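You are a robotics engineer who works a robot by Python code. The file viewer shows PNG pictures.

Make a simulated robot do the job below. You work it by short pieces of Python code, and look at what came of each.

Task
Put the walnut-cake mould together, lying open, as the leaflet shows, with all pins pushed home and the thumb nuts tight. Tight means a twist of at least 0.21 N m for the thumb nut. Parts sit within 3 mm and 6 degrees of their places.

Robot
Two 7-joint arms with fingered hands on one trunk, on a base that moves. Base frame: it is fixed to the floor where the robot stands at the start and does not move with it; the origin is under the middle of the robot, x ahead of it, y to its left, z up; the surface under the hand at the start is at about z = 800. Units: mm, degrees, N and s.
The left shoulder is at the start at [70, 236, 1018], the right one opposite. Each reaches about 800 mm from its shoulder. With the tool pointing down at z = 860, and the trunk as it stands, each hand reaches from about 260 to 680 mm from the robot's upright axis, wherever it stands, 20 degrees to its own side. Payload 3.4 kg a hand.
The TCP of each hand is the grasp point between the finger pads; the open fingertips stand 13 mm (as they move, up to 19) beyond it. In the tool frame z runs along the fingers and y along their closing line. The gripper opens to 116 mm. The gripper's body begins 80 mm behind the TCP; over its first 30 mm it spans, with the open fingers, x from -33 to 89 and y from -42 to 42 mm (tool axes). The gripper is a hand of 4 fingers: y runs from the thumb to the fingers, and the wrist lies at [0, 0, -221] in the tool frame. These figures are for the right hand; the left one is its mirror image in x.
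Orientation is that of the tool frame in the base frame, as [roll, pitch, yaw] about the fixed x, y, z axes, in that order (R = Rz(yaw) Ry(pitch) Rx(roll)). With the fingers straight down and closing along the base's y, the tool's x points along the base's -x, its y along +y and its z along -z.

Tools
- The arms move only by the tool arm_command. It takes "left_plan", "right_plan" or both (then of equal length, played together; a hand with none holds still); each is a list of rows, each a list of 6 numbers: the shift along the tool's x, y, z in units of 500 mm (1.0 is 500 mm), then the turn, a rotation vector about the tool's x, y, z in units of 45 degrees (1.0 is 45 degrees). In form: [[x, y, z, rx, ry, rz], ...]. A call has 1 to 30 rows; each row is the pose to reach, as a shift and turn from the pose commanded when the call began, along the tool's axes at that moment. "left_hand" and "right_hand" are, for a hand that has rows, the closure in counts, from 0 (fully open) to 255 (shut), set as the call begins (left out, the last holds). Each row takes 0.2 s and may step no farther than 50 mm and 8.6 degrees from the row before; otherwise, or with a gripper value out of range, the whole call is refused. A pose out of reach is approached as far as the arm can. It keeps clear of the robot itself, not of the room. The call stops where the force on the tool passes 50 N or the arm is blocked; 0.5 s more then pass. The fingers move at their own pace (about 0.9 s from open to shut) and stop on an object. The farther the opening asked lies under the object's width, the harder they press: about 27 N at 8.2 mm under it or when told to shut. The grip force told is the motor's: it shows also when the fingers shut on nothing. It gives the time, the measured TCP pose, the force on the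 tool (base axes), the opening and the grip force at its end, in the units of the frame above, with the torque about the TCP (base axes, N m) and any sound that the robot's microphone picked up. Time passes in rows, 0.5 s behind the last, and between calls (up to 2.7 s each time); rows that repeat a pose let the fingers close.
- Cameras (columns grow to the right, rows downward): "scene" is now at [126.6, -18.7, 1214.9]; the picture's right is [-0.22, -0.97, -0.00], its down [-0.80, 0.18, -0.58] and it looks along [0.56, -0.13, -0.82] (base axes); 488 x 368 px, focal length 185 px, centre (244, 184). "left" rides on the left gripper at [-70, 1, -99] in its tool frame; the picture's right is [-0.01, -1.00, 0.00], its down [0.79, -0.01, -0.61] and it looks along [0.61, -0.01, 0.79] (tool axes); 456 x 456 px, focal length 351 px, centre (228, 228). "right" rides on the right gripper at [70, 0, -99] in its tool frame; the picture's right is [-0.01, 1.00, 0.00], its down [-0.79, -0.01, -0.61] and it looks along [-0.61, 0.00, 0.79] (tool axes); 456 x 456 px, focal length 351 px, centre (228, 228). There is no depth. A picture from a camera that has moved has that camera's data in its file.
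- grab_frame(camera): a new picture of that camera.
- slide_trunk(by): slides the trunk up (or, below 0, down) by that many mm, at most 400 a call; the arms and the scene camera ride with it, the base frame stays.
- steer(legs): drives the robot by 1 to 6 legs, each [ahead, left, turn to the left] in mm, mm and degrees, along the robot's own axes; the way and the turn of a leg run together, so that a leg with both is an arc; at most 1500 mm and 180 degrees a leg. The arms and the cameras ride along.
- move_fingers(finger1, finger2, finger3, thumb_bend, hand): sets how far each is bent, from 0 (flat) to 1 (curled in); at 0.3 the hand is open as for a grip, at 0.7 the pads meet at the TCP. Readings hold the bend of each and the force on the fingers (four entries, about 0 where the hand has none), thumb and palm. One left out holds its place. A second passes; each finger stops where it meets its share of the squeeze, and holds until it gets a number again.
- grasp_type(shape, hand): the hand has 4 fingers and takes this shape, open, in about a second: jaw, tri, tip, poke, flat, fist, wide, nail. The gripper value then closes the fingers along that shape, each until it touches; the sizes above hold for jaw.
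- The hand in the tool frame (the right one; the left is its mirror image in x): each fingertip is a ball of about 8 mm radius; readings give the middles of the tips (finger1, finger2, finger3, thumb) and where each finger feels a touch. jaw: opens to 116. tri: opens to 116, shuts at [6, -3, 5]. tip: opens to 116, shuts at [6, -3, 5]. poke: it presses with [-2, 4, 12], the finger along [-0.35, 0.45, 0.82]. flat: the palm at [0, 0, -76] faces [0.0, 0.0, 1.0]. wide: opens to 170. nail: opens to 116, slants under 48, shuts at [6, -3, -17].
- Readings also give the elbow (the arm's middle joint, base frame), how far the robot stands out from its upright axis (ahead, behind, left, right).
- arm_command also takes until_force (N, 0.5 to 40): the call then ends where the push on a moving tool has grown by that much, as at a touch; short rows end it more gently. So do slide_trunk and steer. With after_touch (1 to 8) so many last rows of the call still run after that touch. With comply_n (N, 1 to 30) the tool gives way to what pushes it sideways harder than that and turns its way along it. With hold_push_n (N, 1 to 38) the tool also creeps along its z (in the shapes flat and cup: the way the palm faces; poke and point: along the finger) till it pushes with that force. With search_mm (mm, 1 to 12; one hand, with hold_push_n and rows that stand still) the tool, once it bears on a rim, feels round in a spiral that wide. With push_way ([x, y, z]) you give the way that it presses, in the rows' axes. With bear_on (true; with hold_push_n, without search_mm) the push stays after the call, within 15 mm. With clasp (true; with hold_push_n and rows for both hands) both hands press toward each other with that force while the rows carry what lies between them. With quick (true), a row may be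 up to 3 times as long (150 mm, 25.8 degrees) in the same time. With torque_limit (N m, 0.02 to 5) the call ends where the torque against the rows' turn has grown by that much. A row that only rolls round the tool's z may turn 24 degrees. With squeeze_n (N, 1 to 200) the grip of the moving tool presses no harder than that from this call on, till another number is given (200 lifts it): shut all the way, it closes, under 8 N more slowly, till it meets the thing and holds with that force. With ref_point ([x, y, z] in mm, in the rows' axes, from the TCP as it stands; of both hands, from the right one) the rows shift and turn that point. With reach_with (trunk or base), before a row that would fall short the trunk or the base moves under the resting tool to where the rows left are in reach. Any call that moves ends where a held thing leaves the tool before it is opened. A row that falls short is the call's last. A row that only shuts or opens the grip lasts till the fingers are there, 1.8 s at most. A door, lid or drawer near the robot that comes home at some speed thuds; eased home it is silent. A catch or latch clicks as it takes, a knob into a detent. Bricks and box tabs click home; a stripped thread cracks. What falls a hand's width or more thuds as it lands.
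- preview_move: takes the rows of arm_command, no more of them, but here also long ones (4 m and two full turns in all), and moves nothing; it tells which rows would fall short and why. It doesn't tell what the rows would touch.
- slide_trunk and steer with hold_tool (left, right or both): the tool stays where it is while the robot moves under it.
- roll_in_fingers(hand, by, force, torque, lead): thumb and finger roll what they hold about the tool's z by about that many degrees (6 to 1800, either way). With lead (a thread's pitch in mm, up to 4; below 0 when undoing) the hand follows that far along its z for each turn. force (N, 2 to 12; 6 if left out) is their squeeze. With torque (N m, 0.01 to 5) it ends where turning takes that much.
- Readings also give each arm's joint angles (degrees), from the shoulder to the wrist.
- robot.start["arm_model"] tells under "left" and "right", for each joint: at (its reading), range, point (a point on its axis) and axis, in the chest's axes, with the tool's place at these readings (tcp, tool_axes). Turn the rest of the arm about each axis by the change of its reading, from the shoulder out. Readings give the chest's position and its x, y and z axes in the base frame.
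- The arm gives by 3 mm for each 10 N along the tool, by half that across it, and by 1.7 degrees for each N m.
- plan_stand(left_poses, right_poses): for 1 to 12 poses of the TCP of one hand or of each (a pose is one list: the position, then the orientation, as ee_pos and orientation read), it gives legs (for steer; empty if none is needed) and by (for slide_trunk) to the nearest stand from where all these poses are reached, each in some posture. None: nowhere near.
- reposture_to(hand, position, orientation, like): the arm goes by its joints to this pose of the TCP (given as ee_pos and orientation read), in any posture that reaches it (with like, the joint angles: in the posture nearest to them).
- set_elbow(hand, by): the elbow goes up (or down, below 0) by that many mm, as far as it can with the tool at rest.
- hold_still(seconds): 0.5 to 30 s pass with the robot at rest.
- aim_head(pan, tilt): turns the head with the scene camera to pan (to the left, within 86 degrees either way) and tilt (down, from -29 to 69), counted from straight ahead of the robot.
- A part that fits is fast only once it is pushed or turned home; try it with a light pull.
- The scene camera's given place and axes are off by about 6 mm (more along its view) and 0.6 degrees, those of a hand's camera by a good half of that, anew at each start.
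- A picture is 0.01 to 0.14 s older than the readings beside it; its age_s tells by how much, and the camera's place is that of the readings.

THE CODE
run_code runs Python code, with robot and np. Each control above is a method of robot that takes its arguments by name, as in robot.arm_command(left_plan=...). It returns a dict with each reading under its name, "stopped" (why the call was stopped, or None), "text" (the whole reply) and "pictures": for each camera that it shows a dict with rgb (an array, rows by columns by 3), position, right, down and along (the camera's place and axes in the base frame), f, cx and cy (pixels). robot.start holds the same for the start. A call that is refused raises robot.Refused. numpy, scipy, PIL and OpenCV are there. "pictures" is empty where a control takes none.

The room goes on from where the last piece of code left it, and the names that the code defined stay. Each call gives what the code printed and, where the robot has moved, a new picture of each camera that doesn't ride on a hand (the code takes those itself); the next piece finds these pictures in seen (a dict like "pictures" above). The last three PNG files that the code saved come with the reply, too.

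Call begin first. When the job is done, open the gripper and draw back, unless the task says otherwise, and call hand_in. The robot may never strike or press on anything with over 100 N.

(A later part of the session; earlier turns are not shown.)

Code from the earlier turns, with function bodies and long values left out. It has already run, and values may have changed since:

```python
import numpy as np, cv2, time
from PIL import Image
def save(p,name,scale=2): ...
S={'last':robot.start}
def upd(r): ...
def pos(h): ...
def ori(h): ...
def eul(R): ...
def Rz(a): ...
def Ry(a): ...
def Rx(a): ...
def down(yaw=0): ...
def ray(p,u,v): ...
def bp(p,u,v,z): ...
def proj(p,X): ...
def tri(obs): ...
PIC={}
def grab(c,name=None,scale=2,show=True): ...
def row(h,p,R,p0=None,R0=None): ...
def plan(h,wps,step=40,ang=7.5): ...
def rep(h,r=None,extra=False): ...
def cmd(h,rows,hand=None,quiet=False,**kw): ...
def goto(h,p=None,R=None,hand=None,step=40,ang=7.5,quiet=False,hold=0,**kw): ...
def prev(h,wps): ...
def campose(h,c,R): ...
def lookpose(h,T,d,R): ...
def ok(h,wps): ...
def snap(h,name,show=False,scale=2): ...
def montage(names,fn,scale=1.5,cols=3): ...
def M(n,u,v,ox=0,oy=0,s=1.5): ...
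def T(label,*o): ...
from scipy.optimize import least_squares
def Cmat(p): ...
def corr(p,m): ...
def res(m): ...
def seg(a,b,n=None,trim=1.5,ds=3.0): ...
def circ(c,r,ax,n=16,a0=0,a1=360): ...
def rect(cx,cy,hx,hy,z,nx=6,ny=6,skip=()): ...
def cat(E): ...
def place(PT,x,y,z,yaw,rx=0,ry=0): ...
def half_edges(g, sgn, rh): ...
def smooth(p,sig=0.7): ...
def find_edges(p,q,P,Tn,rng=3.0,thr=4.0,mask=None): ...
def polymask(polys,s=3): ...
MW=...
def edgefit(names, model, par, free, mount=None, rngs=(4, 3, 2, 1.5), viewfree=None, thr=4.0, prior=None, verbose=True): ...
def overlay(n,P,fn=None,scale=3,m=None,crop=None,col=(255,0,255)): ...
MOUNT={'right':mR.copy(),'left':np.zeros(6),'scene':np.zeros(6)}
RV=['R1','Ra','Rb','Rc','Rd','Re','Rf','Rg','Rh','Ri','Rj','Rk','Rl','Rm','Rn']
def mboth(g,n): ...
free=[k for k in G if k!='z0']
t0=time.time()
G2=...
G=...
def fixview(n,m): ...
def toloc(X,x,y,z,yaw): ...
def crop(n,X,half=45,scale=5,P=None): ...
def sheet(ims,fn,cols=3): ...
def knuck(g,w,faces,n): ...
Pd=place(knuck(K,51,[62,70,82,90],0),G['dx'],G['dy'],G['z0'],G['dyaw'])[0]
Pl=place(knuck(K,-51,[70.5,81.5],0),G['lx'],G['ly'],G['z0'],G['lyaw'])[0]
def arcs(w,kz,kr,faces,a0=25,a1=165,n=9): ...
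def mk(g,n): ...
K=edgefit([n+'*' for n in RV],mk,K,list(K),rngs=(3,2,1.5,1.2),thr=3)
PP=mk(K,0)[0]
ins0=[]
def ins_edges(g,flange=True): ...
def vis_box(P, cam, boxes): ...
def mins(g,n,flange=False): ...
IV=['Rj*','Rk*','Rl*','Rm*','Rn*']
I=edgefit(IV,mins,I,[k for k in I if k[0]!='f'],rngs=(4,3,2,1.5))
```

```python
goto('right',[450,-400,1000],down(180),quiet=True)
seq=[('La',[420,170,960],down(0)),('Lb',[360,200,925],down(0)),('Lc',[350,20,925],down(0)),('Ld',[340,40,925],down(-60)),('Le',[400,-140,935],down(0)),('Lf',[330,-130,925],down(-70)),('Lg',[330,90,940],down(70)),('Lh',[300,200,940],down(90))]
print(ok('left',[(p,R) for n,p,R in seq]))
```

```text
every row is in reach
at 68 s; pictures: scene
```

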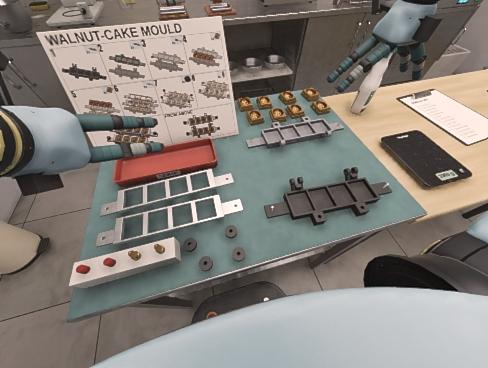

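```python
_grab0=grab
def grab(c,name=None,scale=2,show=True):
    p=_grab0(c,name,scale,show); p['cam']=c
    if c!='scene' and S['last'][c+'_shape']=='wide': p['mask']=MW[c]
    return p
PIC['L1']['cam']='left'; PIC['L1']['mask']=MW['left']
for n,p,R in seq:
    goto('left',p,R,quiet=True); snap('left',n); print(n,pos('left'),eul(ori('left')),S['last']['left_joint angles'],S['last']['left_elbow'])
montage(['La','Lb','Lc','Ld'],'m1.png',1.5,2); montage(['Le','Lf','Lg','Lh'],'m2.png',1.5,2)
```

```text
La [420.3 170.6 960.1] [-179.9    0.1  179.8] [133.9, 45.2, -112.0, 107.3, -58.6, 91.6, -33.5] [231.6, 412.2, 1155.7]
Lb [360.1 202.3 924.1] [-180.     0.  -179.8] [136.8, 59.0, -115.0, 125.6, -62.3, 90.4, -28.3] [190.0, 457.9, 1131.9]
Lc [349.   16.9 925. ] [ 179.9    0.  -179.8] [131.7, 21.5, -105.7, 111.0, -53.2, 78.9, -9.4] [274.4, 310.2, 1188.5]
Ld [340.6  40.7 926.2] [179.7  -0.2 119.7] [123.6, 28.5, -97.5, 116.0, -59.8, 85.8, -66.0] [282.5, 342.1, 1156.2]
Le [ 399.6 -141.3  934.6] [-179.5   -0.2 -179.9] [124.2, -12.9, -103.8, 65.9, -50.6, 85.7, -16.7] [291.4, 145.1, 1161.2]
Lf [ 329.9 -129.6  924.7] [-179.8   -0.1  110.1] [120.2, -6.4, -93.1, 85.1, -59.4, 86.5, -70.2] [302.1, 177.1, 1152.1]
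Lg [331.2  90.  940.8] [-179.9    0.2 -110.1] [148.9, 33.1, -119.2, 122.4, -44.9, 75.4, 50.0] [203.1, 366.8, 1220.0]
Lh [298.4 201.1 941.2] [179.8   0.1 -90.3] [151.3, 63.1, -120.0, 135.9, -53.9, 91.2, 65.8] [153.4, 470.7, 1138.4]
at 89 s; pictures: scene, m1.png, m2.png
```

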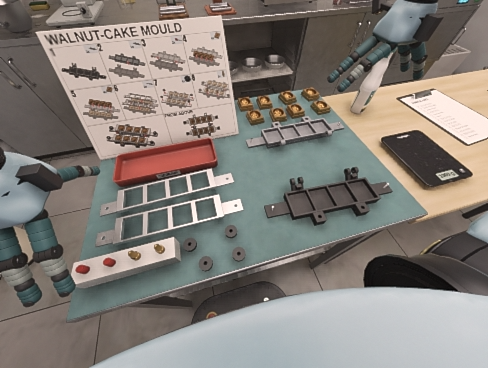

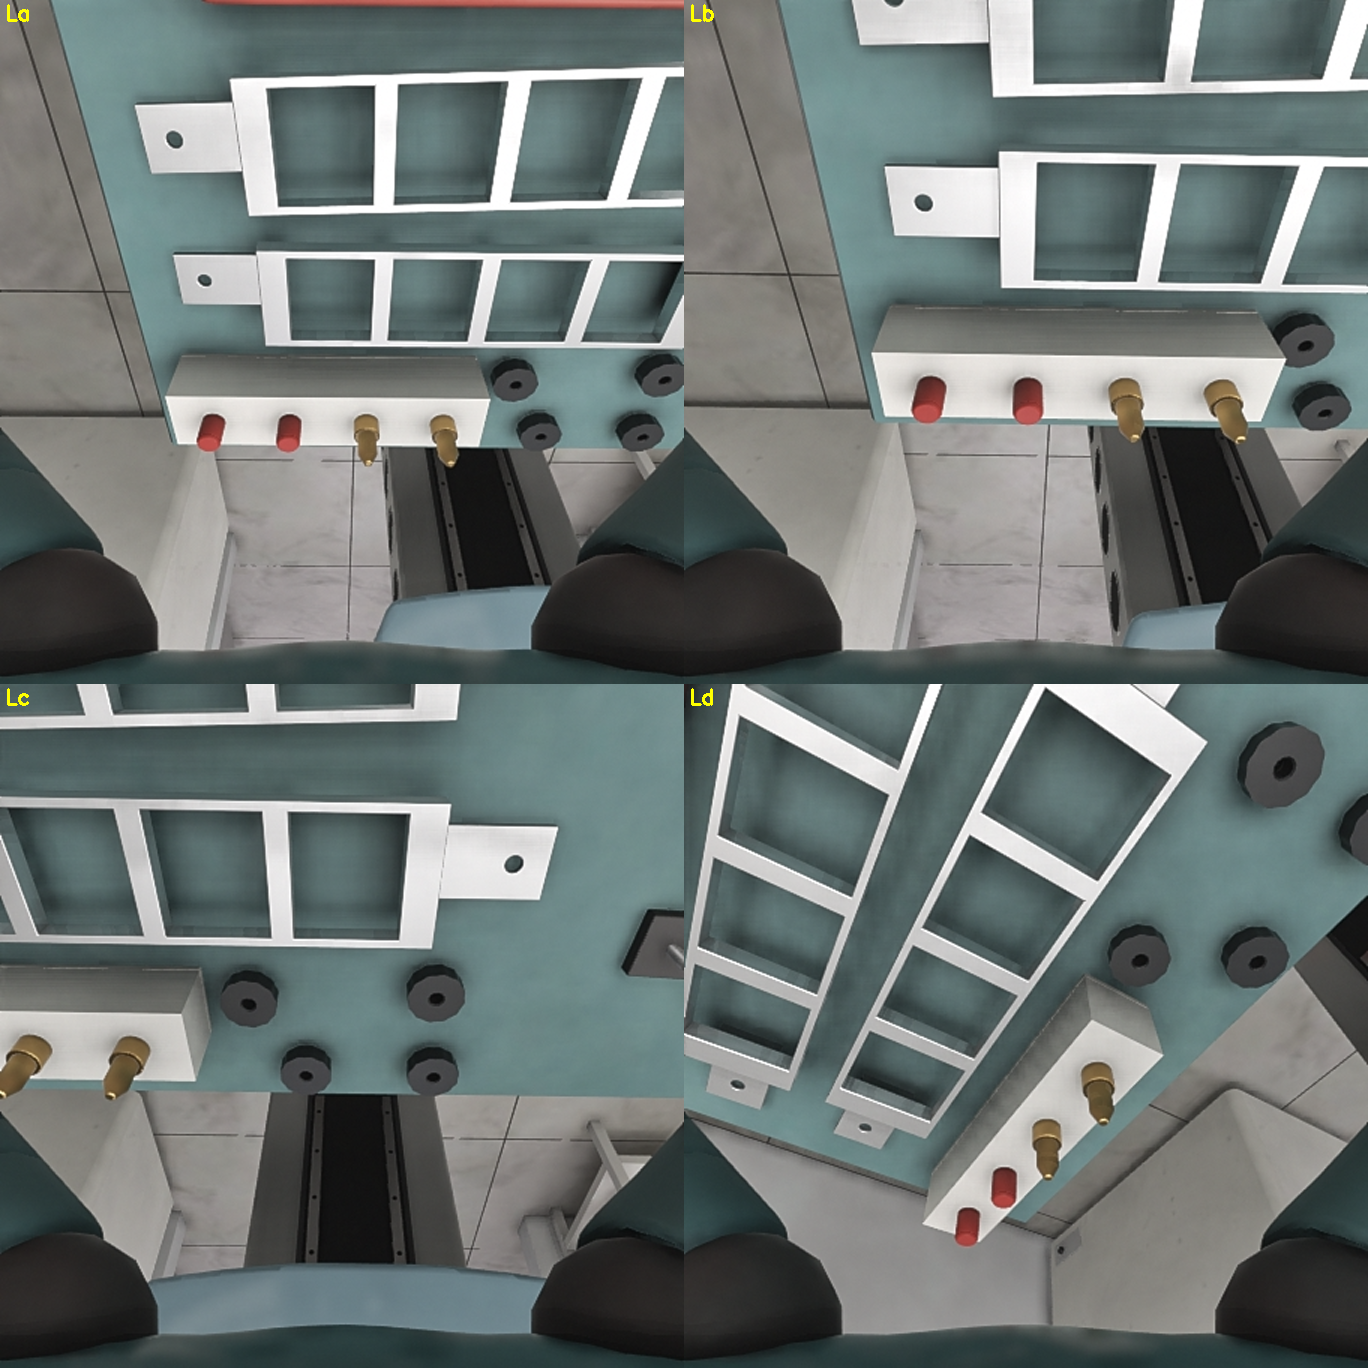

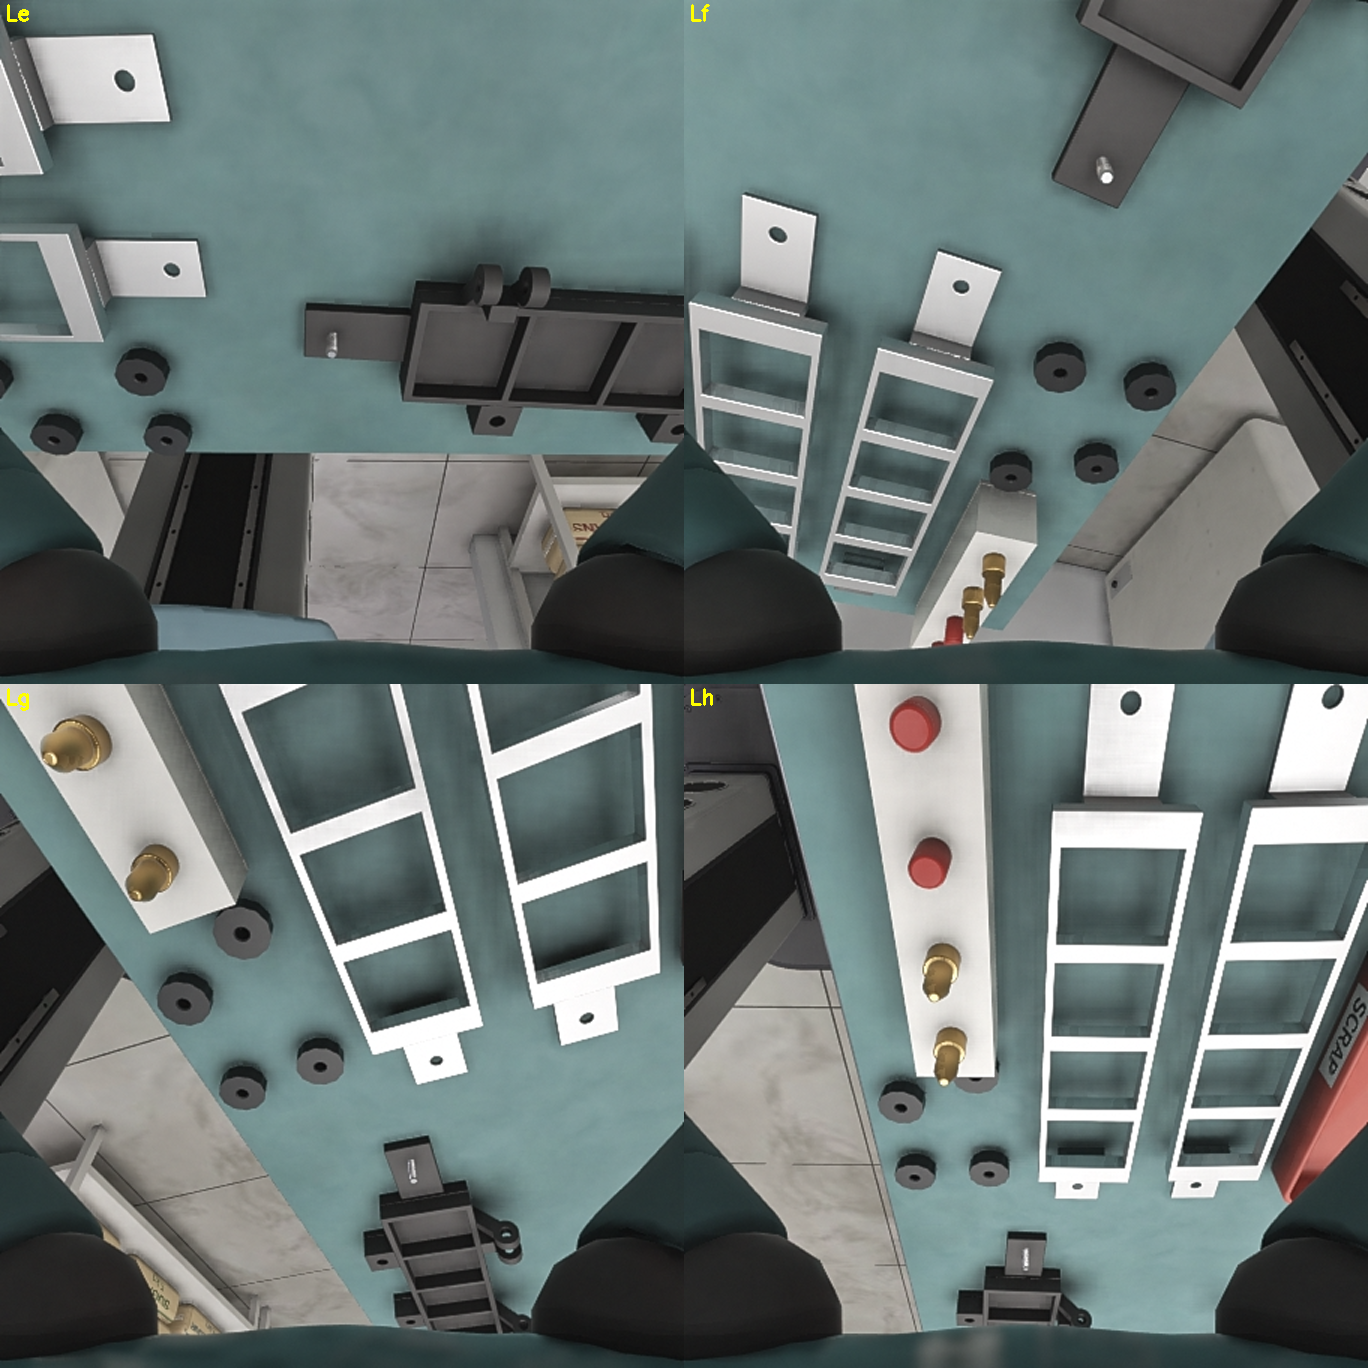

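```python
O=684
OBSL={
'f1holeL':[M('L1',348,911,s=3),M('La',204,280),M('Lb',923,203,O),M('Ld',864,1127,O,O),M('Lh',1130,702,O,O)],
'f2holeL':[M('L1',351,660,s=3),M('La',174,139),M('Ld',737,1084,O,O),M('Lh',1332,696,O,O)],
'f1holeR':[M('Lc',513,863,0,O),M('Le',172,269),M('Lf',961,287,O),M('Lg',436,1060,0,O),M('Lh',1077,1186,O,O)],
'f2holeR':[M('L1',1317,640,s=3),M('Le',124,80),M('Lf',777,234,O),M('Lg',587,1018,0,O),M('Lh',1196,1185,O,O)],
'nut1':[M('L1',976,1161,s=3),M('La',516,384),M('Lb',1306,344,O),M('Lc',248,1003,0,O),M('Ld',1140,960,O,O),M('Lf',1010,477,O),M('Lg',242,933,0,O)],
'nut2':[M('Lc',437,998,0,O),M('Ld',1284,767,O,O),M('Le',141,376),M('Lf',1060,372,O),M('Lg',320,1066,0,O),M('Lh',989,1174,O,O)],
'nut3':[M('La',541,436),M('Lb',1324,412,O),M('Lc',306,1075,0,O),M('Ld',1258,961,O,O),M('Le',55,439),M('Lf',1096,468,O),M('Lg',183,1003,0,O),M('Lh',901,1107,O,O)],
'nut4':[M('Lc',433,1077,0,O),M('Le',167,439),M('Lf',1151,391,O),M('Lg',242,1093,0,O),M('Lh',915,1177,O,O)],
'f1 nearL':[M('L1',444,1025,s=3),M('La',266,345),M('Lb',1001,288,O),M('Lh',1053,812,O,O)],
'f1 farL':[M('L1',451,814,s=3),M('La',257,252),M('Lb',999,152,O),M('Lh',1202,813,O,O)],
'f1 nearR':[M('Lc',433,948,0,O),M('Lg',374,1054,0,O),M('Lh',1039,1181,O,O),M('Ld',1207,742,O,O)],
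'blk farL':[M('La',166,397),M('Lb',872,352,O)],
'blk farR':[M('L1',912,1139,s=3),M('La',489,400),M('Lb',1285,359,O),M('Lg',236,903,0,O),M('Lh',995,1077,O,O)],
'blk nearR':[M('Lg',150,933,0,O),M('Lh',917,1076,O,O),M('Lc',194,1080,0,O),M('Ld',1163,1055,O,O)],
'red1 top':[M('La',209,441),M('Lb',927,409,O),M('Lh',913,727,O,O),M('Ld',966,1236,O,O)],
'red2 top':[M('La',288,442),M('Lb',1028,411,O),M('Lh',927,870,O,O),M('L1',458,1246,s=3)],
'g1 tip':[M('L1',641,1269,s=3),M('La',368,463),M('Lb',1135,438,O),M('Lh',933,997,O,O),M('Lg',48,760,0,O),M('Ld',1047,1176,O,O)],
'g2 tip':[M('L1',835,1269,s=3),M('La',450,464),M('Lb',1241,439,O),M('Lh',944,1082,O,O),M('Lg',137,896,0,O),M('Ld',1103,1122,O,O)],
'stud top':[M('Lf',1106,177,O),M('Le',331,353)],
}
def resL(m):
    out=[]
    for o in OBSL.values():
        oo=[(corr(p,m),u,v) for p,u,v in o]; X,_=tri(oo)
        out+= [proj(p,X)-[u,v] for p,u,v in oo]
    return np.concatenate(out+[m[:3]/4,m[3:]/0.4])
s=least_squares(resL,np.zeros(6),loss='soft_l1'); print(s.x,np.sqrt(np.mean(s.fun**2)),np.abs(s.fun).max()); MOUNT['left']=s.x
PL={}
for k,o in OBSL.items():
    X,e=tri([(corr(p,s.x),u,v) for p,u,v in o]); PL[k]=X; print(k,X,np.abs(e).max())
```

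```text
[ 1.3   1.4  -2.33  0.03 -0.32 -0.08] 0.5718974262081246 2.1166245812100115
f1holeL [338.61 246.8  805.45] 1.2
f2holeL [415.59 249.16 805.28] 0.7
f1holeR [337.66 -57.54 804.97] 1.1
f2holeR [424.15 -55.06 805.52] 0.7
nut1 [270.11  60.46 814.76] 1.0
nut2 [274.44 -30.99 814.65] 1.3
nut3 [222.54  33.93 814.38] 0.8
nut4 [222.51 -35.5  814.38] 0.7
f1 nearL [309.04 211.91 827.08] 1.2
f1 farL [367.65 211.76 827.07] 1.0
f1 nearR [308.62 -23.14 826.62] 2.1
blk farL [285.71 268.62 844.94] 0.3
blk farR [283.56  85.18 843.03] 1.6
blk nearR [243.54  85.14 842.11] 0.9
red1 top [263.6  244.98 857.13] 0.7
red2 top [262.63 199.67 857.11] 0.6
g1 tip [263.2  154.48 872.45] 1.2
g2 tip [263.57 109.57 872.96] 1.6
stud top [ 299.21 -137.05  823.4 ] 0.3
at 89 s; pictures: none, as the robot has not moved
```

```python
def frame_edges(g):
    E=rect(0,0,g['fW'],g['fL'],g['fH'],8,36)
    for k in (-1.5,-.5,.5,1.5): E+=rect(0,k*54,g['wb'],g['wa'],g['fH'],7,7)
    for s in (-1,1):
        E+=rect(0,s*(g['fe']-14),g['few'],14,g['fez'],5,5,skip=('-y' if s>0 else '+y',))
        E.append(circ([0,s*g['fs'],g['fez']],g['fr'],'z',10))
    return cat(E)
def nut_edges(g): return cat([circ([0,0,g['nh']],g['nr'],'z',24),circ([0,0,g['nh']],g['nri'],'z',10)])
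F=dict(fW=29.3,fL=117.5,fH=26,wb=25,wa=21.5,fe=167,few=16,fez=4,fs=152,fr=3.7,nh=13.5,nr=13.7,nri=3.5,bx=263.5,by=177,byaw=0,bW=20,bL=92,bH=41.5)
F.update(f0x=338.1,f0y=94.6,f0a=-0.2,f1x=419.9,f1y=97,f1a=1.6)
for i in range(4): F['n%dx'%i],F['n%dy'%i]=PL['nut%d'%(i+1)][:2]
F.update({'m%d'%i:MOUNT['left'][i] for i in range(6)})
Z0=G['z0']
DARK=place(half_edges(G,-1,G['rd']),G['dx'],G['dy'],Z0,G['dyaw'])
def mleft(g,n):
    fe=frame_edges(g); ne=nut_edges(g)
    o=[place(fe,g['f%dx'%i],g['f%dy'%i],Z0,g['f%da'%i]) for i in range(2)]+[place(ne,g['n%dx'%i],g['n%dy'%i],Z0,0) for i in range(4)]
    o.append(place(cat(rect(0,0,g['bW'],g['bL'],g['bH'],6,24)),g['bx'],g['by'],Z0,g['byaw'])); o.append(DARK)
    return cat(o)
mleft.static=True
LV=['L1','La','Lb','Lc','Ld','Le','Lf','Lg','Lh']
MP={'m0':(0,4),'m1':(0,4),'m2':(0,4),'m3':(0,.4),'m4':(0,.4),'m5':(0,.4)}
F=edgefit(LV,mleft,F,list(F),rngs=(4,3,2,1.5),viewfree=(0.55,0.08),prior=MP)
print(F['_views'].std(0))
MOUNT['left']=np.array([F['m%d'%i] for i in range(6)])
for n,v in zip(LV,F['_views']): fixview(n,MOUNT['left']+v)
overlay('Lg*',mleft(F,0)[0],'o1.png'); overlay('Le*',mleft(F,0)[0],'o2.png')
for k,o in OBSL.items():
    X,e=tri([(PIC[[n for n in LV if PIC[n] is p][0]+'*'],u,v) for p,u,v in o]); PL[k]=X; print(k,X,np.abs(e).max())
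```

```text
fit: n 4637 med 0.16 rms 0.3 {'fW': 29.59, 'fL': 117.8, 'fH': 23.13, 'wb': 25.8, 'wa': 22.29, 'fe': 166.88, 'few': 15.8, 'fez': 2.11, 'fs': 151.98, 'fr': 3.76, 'nh': 12.26, 'nr': 13.72, 'nri': 3.29, 'bx': 262.8, 'by': 177.68, 'byaw': 0.09, 'bW': 20.15, 'bL': 92.7, 'bH': 38.48, 'f0x': 337.91, 'f0y': 95.15, 'f0a': 0.07, 'f1x': 419.43, 'f1y': 98.02, 'f1a': 1.89, 'n0x': 269.78, 'n0y': 61.05, 'n1x': 274.84, 'n1y': -30.28, 'n2x': 222.82, 'n2y': 34.28, 'n3x': 223.12, 'n3y': -34.93, 'm0': -0.13, 'm1': -0.72, 'm2': -0.21, 'm3': -0.13, 'm4': -0.13, 'm5': -0.29}
[0.48 0.85 0.53 0.06 0.05 0.04]
f1holeL [337.86 247.57 802.77] 0.9
f2holeL [414.75 250.35 802.44] 1.1
f1holeR [338.14 -56.59 802.62] 0.6
f2holeR [424.69 -53.81 802.99] 0.5
nut1 [270.18  61.03 812.52] 0.9
nut2 [274.88 -30.51 812.34] 0.6
nut3 [222.76  34.18 812.16] 0.8
nut4 [222.97 -35.05 812.21] 0.5
f1 nearL [308.52 212.65 824.46] 0.5
f1 farL [367.04 212.74 824.22] 0.4
f1 nearR [308.74 -22.76 823.75] 0.6
blk farL [285.09 268.86 842.18] 0.3
blk farR [283.38  85.82 840.29] 0.7
blk nearR [243.16  85.47 839.41] 0.7
red1 top [262.96 245.25 854.49] 0.3
red2 top [262.31 200.3  854.59] 0.8
g1 tip [262.7  155.06 869.63] 1.2
g2 tip [263.19 110.1  870.04] 0.7
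stud top [ 301.07 -136.63  822.  ] 0.2
at 89 s; pictures: o1.png, o2.png
```

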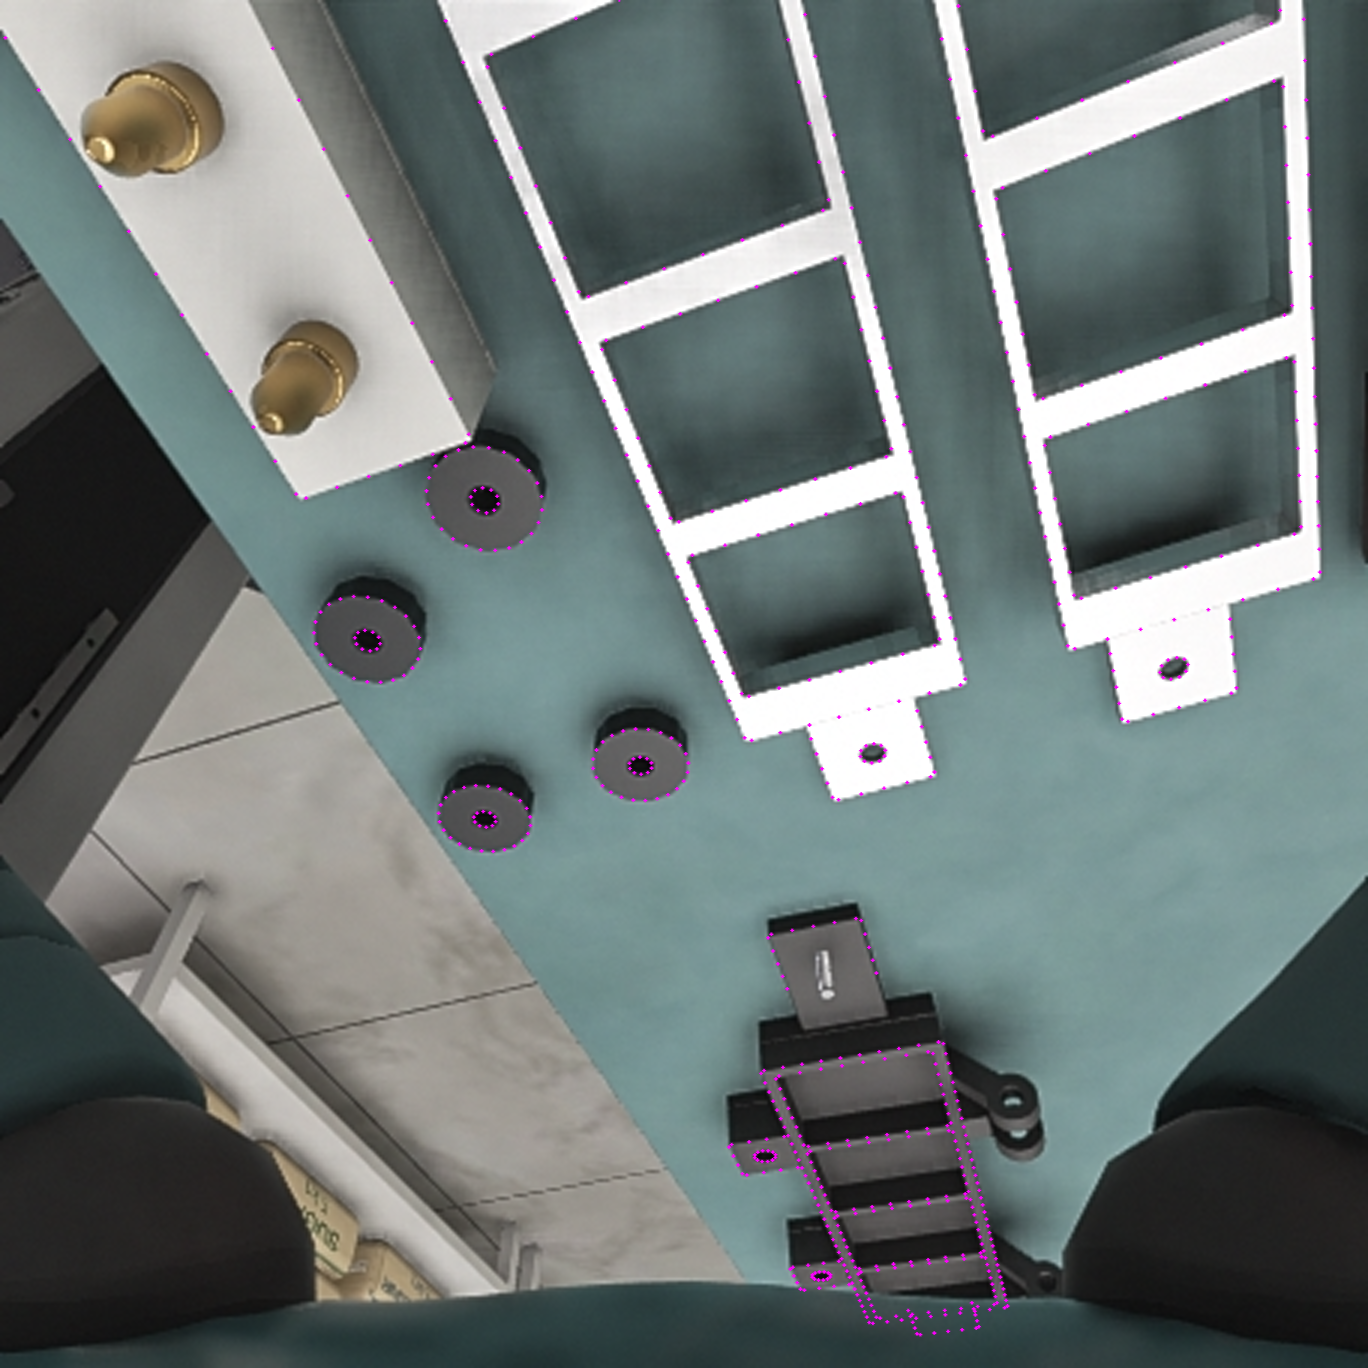

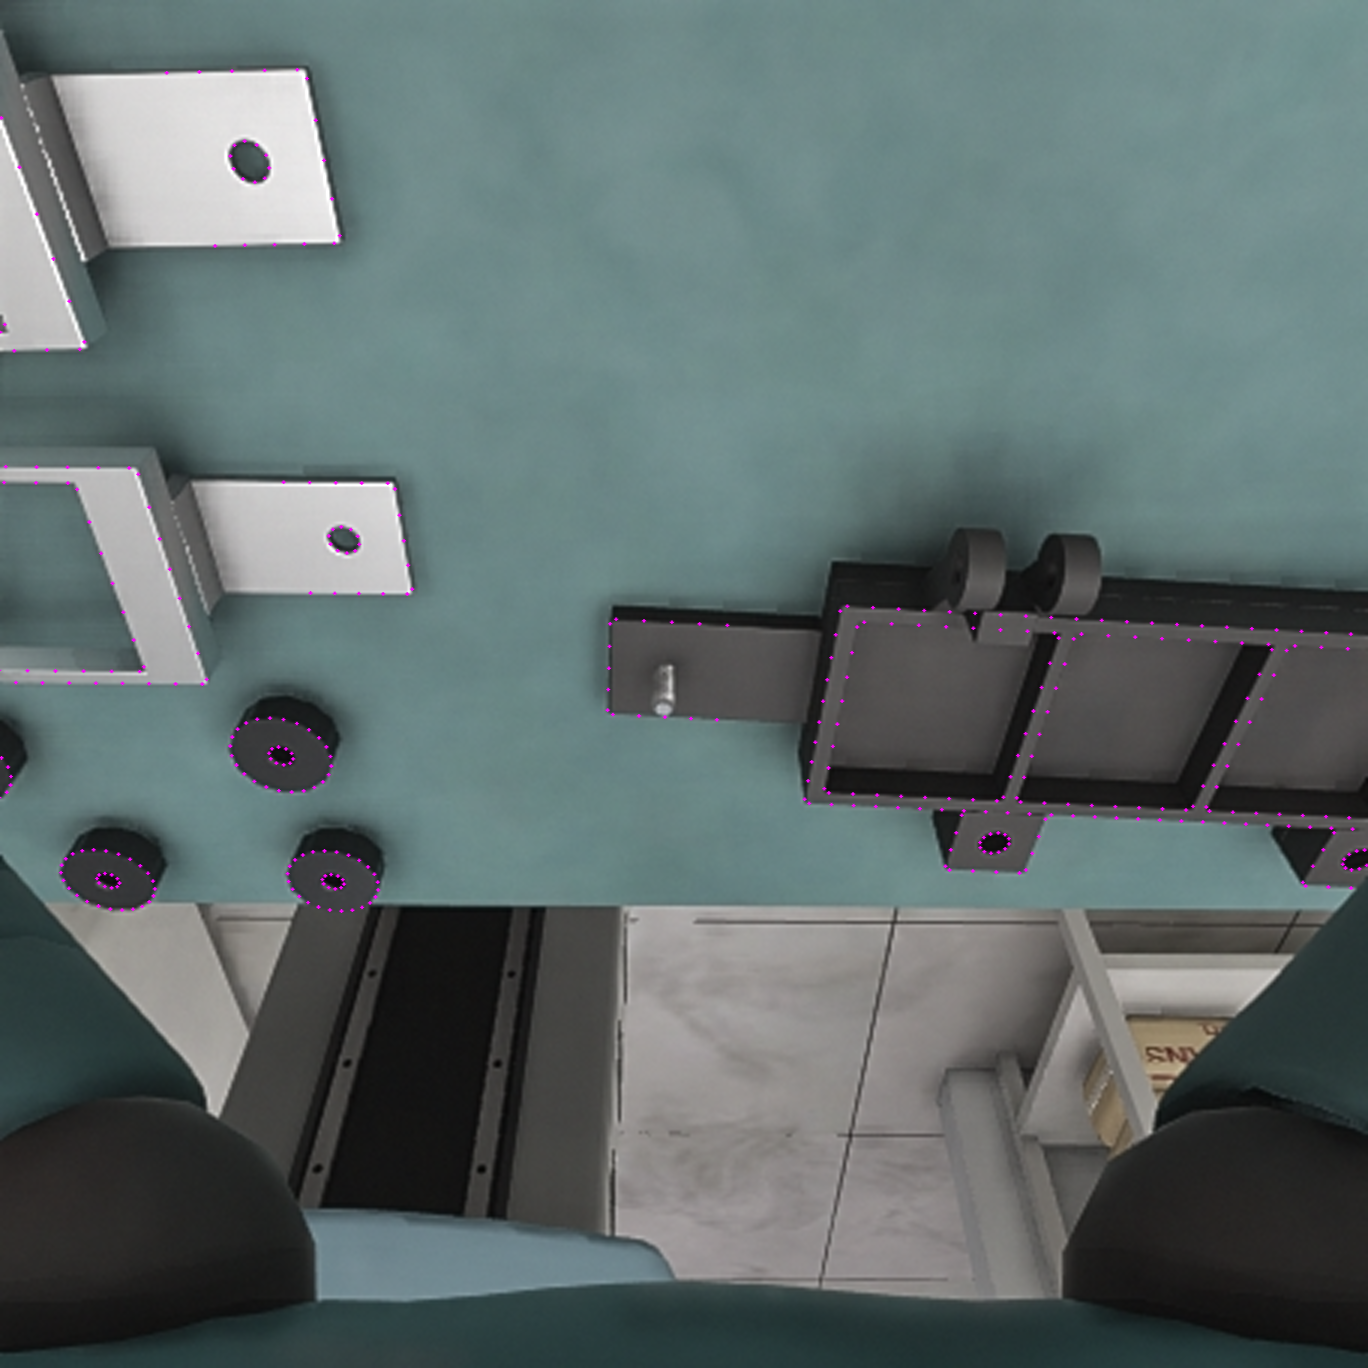

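```python
def shape(h,s):
    r=upd(robot.grasp_type(shape=s,hand=h)); return r
def grip(h,c,n=2,quiet=True,**kw):
    return cmd(h,[[0]*6]*n,hand=c,quiet=quiet,**kw)
goto('left',[350,220,1000],down(0),quiet=True)
goto('right',[430,-300,950],down(90),quiet=True)
names=[]
TAB={}
for s in ['jaw','tri','tip','nail']:
    shape('right',s)
    for c in (0,100,150,180,210,235,255):
        r=grip('right',c,3)
        TAB[s,c]=(r['right_finger_gap'],r['right_fingertips'])
        print(s,c,'gap',r['right_finger_gap'],'gf',r['right_finger_force'],r['right_fingertips'],r['right_bend'])
        if c in (150,235): grab('right','%s%d'%(s,c),show=False); names.append('%s%d'%(s,c))
montage(names,'m1.png',1.0,4)
```

```text
jaw 0 gap 115.5 gf 0.0 [[18.8, 65.8, 4.6], [-19.1, 66.5, 3.5], [-18.9, -65.8, 3.9], [18.8, -66.3, 3.9]] [0.3, 0.3, 0.3, 0.3]
jaw 100 gap 71.3 gf 0.1 [[18.4, 43.4, 5.6], [-18.7, 42.9, 5.2], [-18.5, -42.5, 5.3], [19.0, -43.3, 5.2]] [0.46, 0.46, 0.46, 0.46]
jaw 150 gap 47.6 gf 0.1 [[18.7, 31.6, 5.4], [-19.2, 31.7, 6.1], [-19.2, -31.2, 4.9], [19.6, -32.4, 3.4]] [0.54, 0.54, 0.54, 0.53]
jaw 180 gap 33.0 gf 0.0 [[18.2, 25.3, 4.9], [-19.2, 24.7, 5.0], [-19.0, -25.3, 5.0], [20.0, -25.1, 5.0]] [0.58, 0.58, 0.58, 0.59]
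jaw 210 gap 19.4 gf 0.0 [[19.6, 18.4, 5.7], [-19.4, 18.5, 4.6], [-19.2, -18.5, 5.7], [19.2, -17.9, 5.6]] [0.63, 0.63, 0.63, 0.63]
jaw 235 gap 8.9 gf 0.1 [[18.8, 11.8, 4.2], [-19.3, 12.3, 4.5], [-18.8, -11.8, 3.3], [18.4, -12.4, 4.7]] [0.67, 0.67, 0.67, 0.67]
jaw 255 gap 0.0 gf 28.0 [[19.3, 6.1, 4.7], [-18.9, 4.9, 4.3], [-18.2, -5.1, 3.5], [19.3, -3.0, 3.8]] [0.71, 0.72, 0.72, 0.7]
tri 0 gap 115.3 gf 0.0 [[19.6, 65.5, 4.4], [-19.1, 65.5, 4.8], [-18.5, -66.3, 4.7], [18.8, -65.9, 6.0]] [0.3, 0.3, 0.3, 0.31]
tri 100 gap 70.0 gf 0.0 [[19.4, 42.4, 4.6], [-18.7, 43.5, 5.0], [-18.9, -43.2, 5.3], [18.4, -42.9, 4.7]] [0.46, 0.46, 0.46, 0.46]
tri 150 gap 47.1 gf 0.0 [[18.8, 31.9, 5.9], [-18.4, 32.5, 4.9], [-18.6, -31.6, 4.7], [18.5, -32.2, 4.7]] [0.54, 0.54, 0.54, 0.54]
tri 180 gap 32.4 gf 0.0 [[18.1, 24.0, 5.1], [-18.7, 24.3, 4.7], [-19.6, -24.6, 5.1], [19.7, -25.4, 4.6]] [0.59, 0.59, 0.59, 0.59]
tri 210 gap 19.7 gf 0.0 [[19.1, 17.4, 4.6], [-18.7, 16.8, 4.3], [-19.1, -16.9, 3.8], [18.5, -17.4, 4.5]] [0.64, 0.64, 0.64, 0.63]
tri 235 gap 9.8 gf 0.1 [[19.3, 11.5, 4.1], [-18.8, 11.9, 3.2], [-18.9, -12.2, 3.5], [19.7, -11.9, 4.4]] [0.68, 0.68, 0.67, 0.66]
tri 255 gap 0.1 gf 27.0 [[18.6, 5.2, 3.9], [-18.7, 5.1, 4.2], [-18.9, -4.6, 3.5], [18.7, -4.5, 2.1]] [0.72, 0.72, 0.72, 0.72]
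tip 0 gap 115.5 gf 0.1 [[19.1, 66.5, 5.3], [-18.4, 66.4, 5.6], [-18.6, -65.9, 4.3], [19.4, -66.1, 5.2]] [0.3, 0.3, 0.3, 0.29]
tip 100 gap 70.6 gf 0.0 [[18.5, 42.5, 4.2], [-19.1, 43.3, 4.7], [-18.7, -43.1, 4.9], [18.6, -42.7, 4.7]] [0.46, 0.46, 0.46, 0.45]
tip 150 gap 47.1 gf 0.1 [[19.1, 31.0, 5.3], [-19.4, 31.9, 5.2], [-18.2, -32.2, 5.4], [18.7, -32.4, 4.8]] [0.54, 0.54, 0.54, 0.54]
tip 180 gap 32.8 gf 0.3 [[19.0, 24.7, 5.2], [-19.3, 23.8, 5.1], [-19.5, -24.2, 4.5], [19.5, -24.9, 5.1]] [0.58, 0.59, 0.59, 0.59]
tip 210 gap 20.5 gf 0.0 [[18.5, 17.3, 3.5], [-19.0, 17.7, 3.8], [-18.6, -18.5, 4.8], [18.7, -17.2, 5.6]] [0.64, 0.63, 0.63, 0.63]
tip 235 gap 10.8 gf 0.0 [[18.3, 10.8, 4.4], [-19.0, 12.2, 4.1], [-19.1, -12.0, 3.8], [19.0, -12.1, 4.1]] [0.68, 0.68, 0.68, 0.66]
tip 255 gap 0.0 gf 26.3 [[19.3, 5.8, 3.7], [-19.3, 5.0, 3.9], [-18.6, -5.7, 3.3], [18.4, -2.9, 3.5]] [0.71, 0.72, 0.72, 0.7]
nail 0 gap 114.6 gf 0.0 [[18.7, 66.2, 4.8], [-19.0, 65.8, 5.3], [-18.0, -66.0, 4.9], [18.3, -65.7, 4.2]] [0.3, 0.3, 0.3, 0.31]
nail 100 gap 70.9 gf 0.1 [[18.7, 42.9, 4.0], [-19.3, 43.1, 3.0], [-19.5, -42.7, 4.9], [18.9, -43.9, 3.7]] [0.46, 0.46, 0.46, 0.48]
nail 150 gap 46.7 gf 0.0 [[19.8, 28.5, -13.8], [-18.5, 28.3, -14.5], [-18.8, -28.0, -14.0], [18.7, -28.1, -14.5]] [0.59, 0.59, 0.58, 0.48]
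nail 180 gap 33.8 gf 0.0 [[20.0, 25.5, -16.5], [-18.8, 25.2, -16.8], [-19.0, -24.4, -17.6], [19.1, -24.6, -16.4]] [0.62, 0.62, 0.62, 0.48]
nail 210 gap 19.3 gf 0.1 [[19.5, 17.4, -17.4], [-19.0, 18.3, -16.5], [-19.3, -17.4, -17.0], [19.5, -18.2, -17.7]] [0.68, 0.68, 0.68, 0.48]
nail 235 gap 9.4 gf 0.1 [[19.3, 13.0, -18.2], [-19.6, 13.2, -18.1], [-18.6, -13.8, -16.8], [19.4, -12.7, -17.2]] [0.72, 0.72, 0.72, 0.48]
nail 255 gap 0.0 gf 26.7 [[18.7, 5.1, -19.4], [-19.3, 4.9, -18.9], [-18.6, -5.6, -19.4], [19.6, -4.4, -19.1]] [0.77, 0.77, 0.77, 0.56]
at 135 s; pictures: scene, m1.png
```

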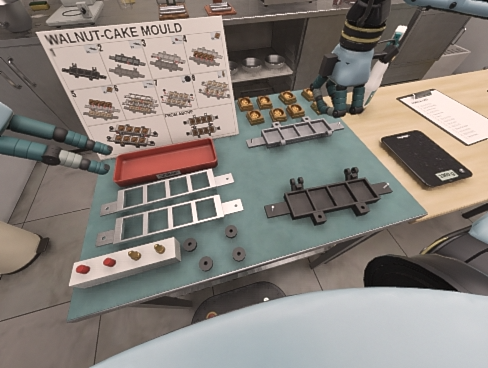

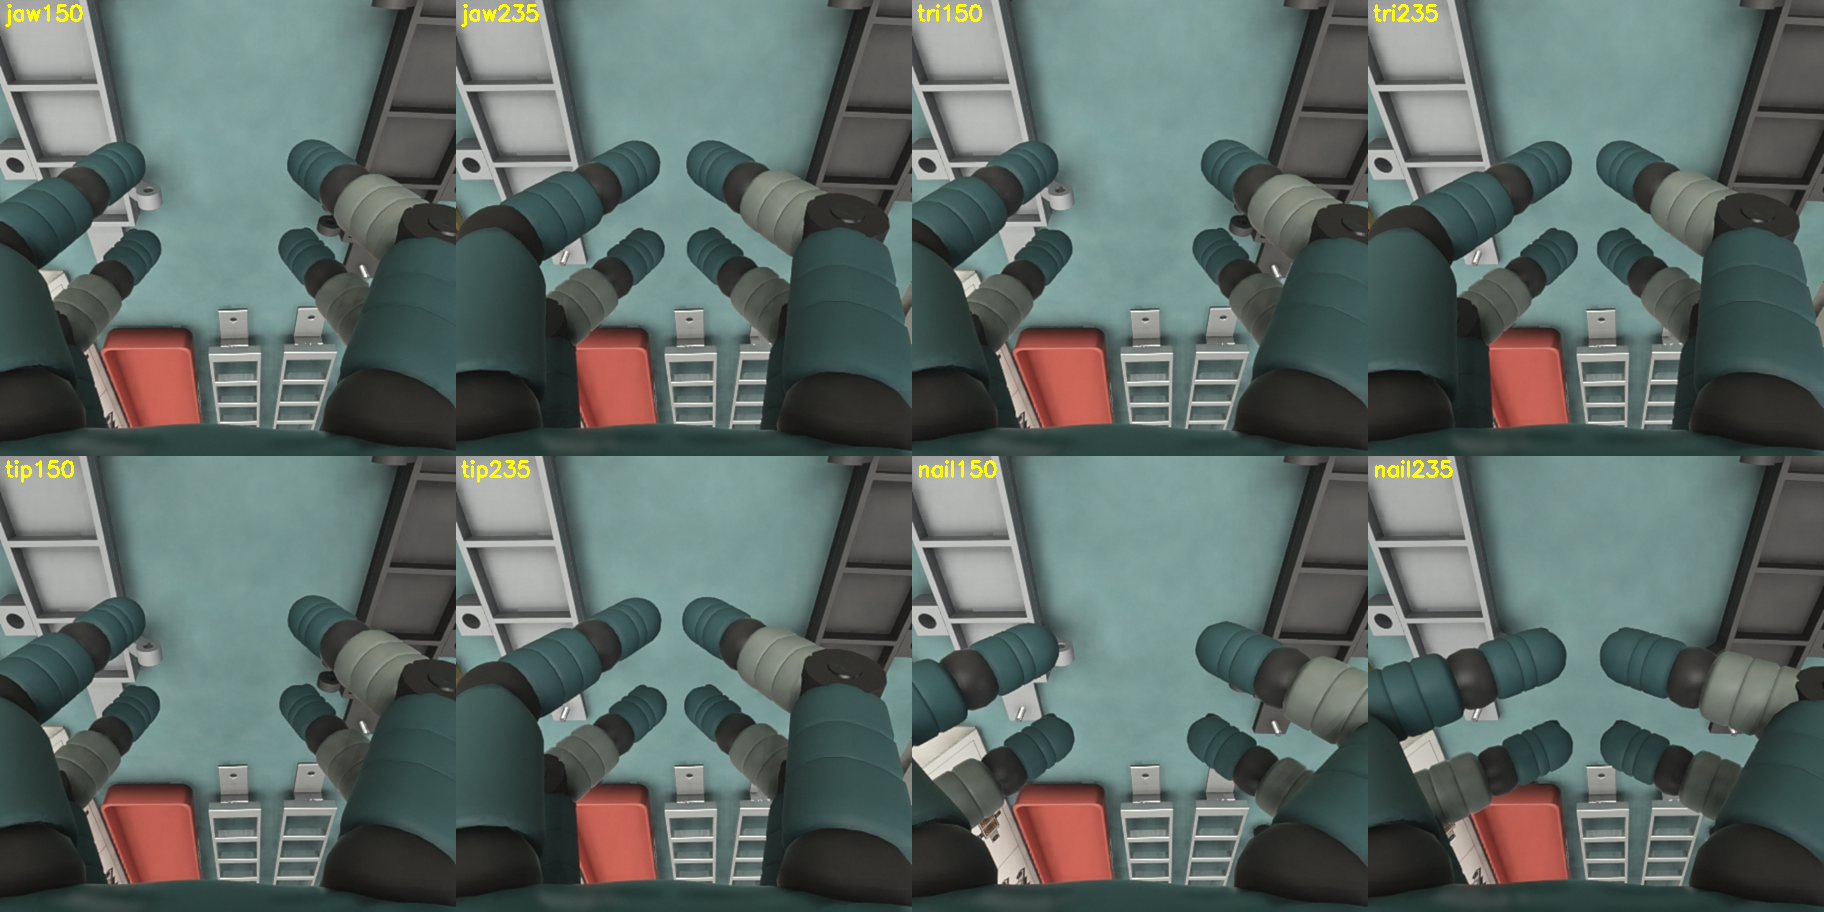

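```python
shape('right','jaw')
names=[]
for c in (0,100,150,210,240):
    r=grip('right',c,4); grab('right','J%d'%c,show=False); names.append('J%d'%c)
montage(names[:4],'m1.png',1.5,2)
def rel(h,dp=(0,0,0),drot=(0,0,0),n=None,step=20,hold=0,hand=None,quiet=False,**kw):
    R0=ori(h); dp=np.array(dp,float); dr=np.array(drot,float)
    n=n or max(1,int(np.ceil(max(np.linalg.norm(dp)/step,np.linalg.norm(dr)/6))))
    rows=[[float(v) for v in list(R0.T@dp*i/n/500)+list(R0.T@dr*i/n/45)] for i in range(1,n+1)]
    return cmd(h,rows+[rows[-1]]*hold,hand,quiet,**kw)
grip('right',170,3)
goto('right',[430,-300,825],down(90))
r=rel('right',[0,0,-16],n=16,until_force=2.5); rep('right',extra=True)
r=upd(robot.hold_still(seconds=1)); rep('right',extra=True); p=grab('right','touch',2); print(p['position']-p['R']@np.array([70.2,0.6,-99.8]))
rel('right',[0,0,60])
```

```text
right t 146.4 pos [429.3, -298.8, 825.9] ori [180.0, -0.1, -89.9] F [-0.2, -0.4, 0.6] M [0.01, 0.02, 0.02] gap 39.0 gf 0.2 stop: None
right t 149.9 pos [428.8, -299.6, 813.7] ori [-179.9, -0.1, -89.8] F [-0.2, -0.3, 0.2] M [-0.01, -0.03, 0.02] gap 38.9 gf 0.0 stop: stopped in row 15 (right hand): the force on the tool changed by as much as was asked; the commanded pose now lies on the row's line, as far along as the tool got
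right t 149.9 pos [428.8, -299.6, 813.7] ori [-179.9, -0.1, -89.8] F [-0.2, -0.3, 0.2] M [-0.01, -0.03, 0.02] gap 38.9 gf 0.0 stop: stopped in row 15 (right hand): the force on the tool changed by as much as was asked; the commanded pose now lies on the row's line, as far along as the tool got
  joints [-41.5, 118.8, 36.6, 114.1, -73.8, 73.9, 40.0] tips [[19.1, 27.0, 5.1], [-18.7, 26.7, 3.9], [-19.0, -27.5, 5.2], [18.5, -26.2, 3.9]] ff [0.0, 0.0, 0.1, 0.0, 0.0, 0.1] chest [2.7, 0.4, 1016.9] elbow [184.6, -466.1, 1112.5]
right t 150.9 pos [428.8, -299.5, 813.3] ori [-179.9, -0.1, -89.8] F [0.1, -1.0, 0.3] M [0.02, -0.01, 0.02] gap 38.9 gf 0.1 stop: None
  joints [-41.6, 118.9, 36.6, 114.1, -73.8, 73.8, 40.0] tips [[19.1, 27.0, 5.1], [-18.7, 26.7, 3.9], [-19.0, -27.5, 5.2], [18.5, -26.2, 3.9]] ff [0.2, 0.0, 0.7, 0.0, 0.1, 0.0] chest [2.6, 0.5, 1016.9] elbow [184.6, -466.1, 1112.5]
[ 430.23 -299.37  812.78]
right t 152.2 pos [429.9, -298.2, 872.6] ori [-179.9, -0.1, -89.9] F [-0.6, -0.4, 0.1] M [0.0, 0.0, -0.01] gap 38.9 gf 0.1 stop: None
at 152 s; pictures: scene, m1.png, touch.png
```

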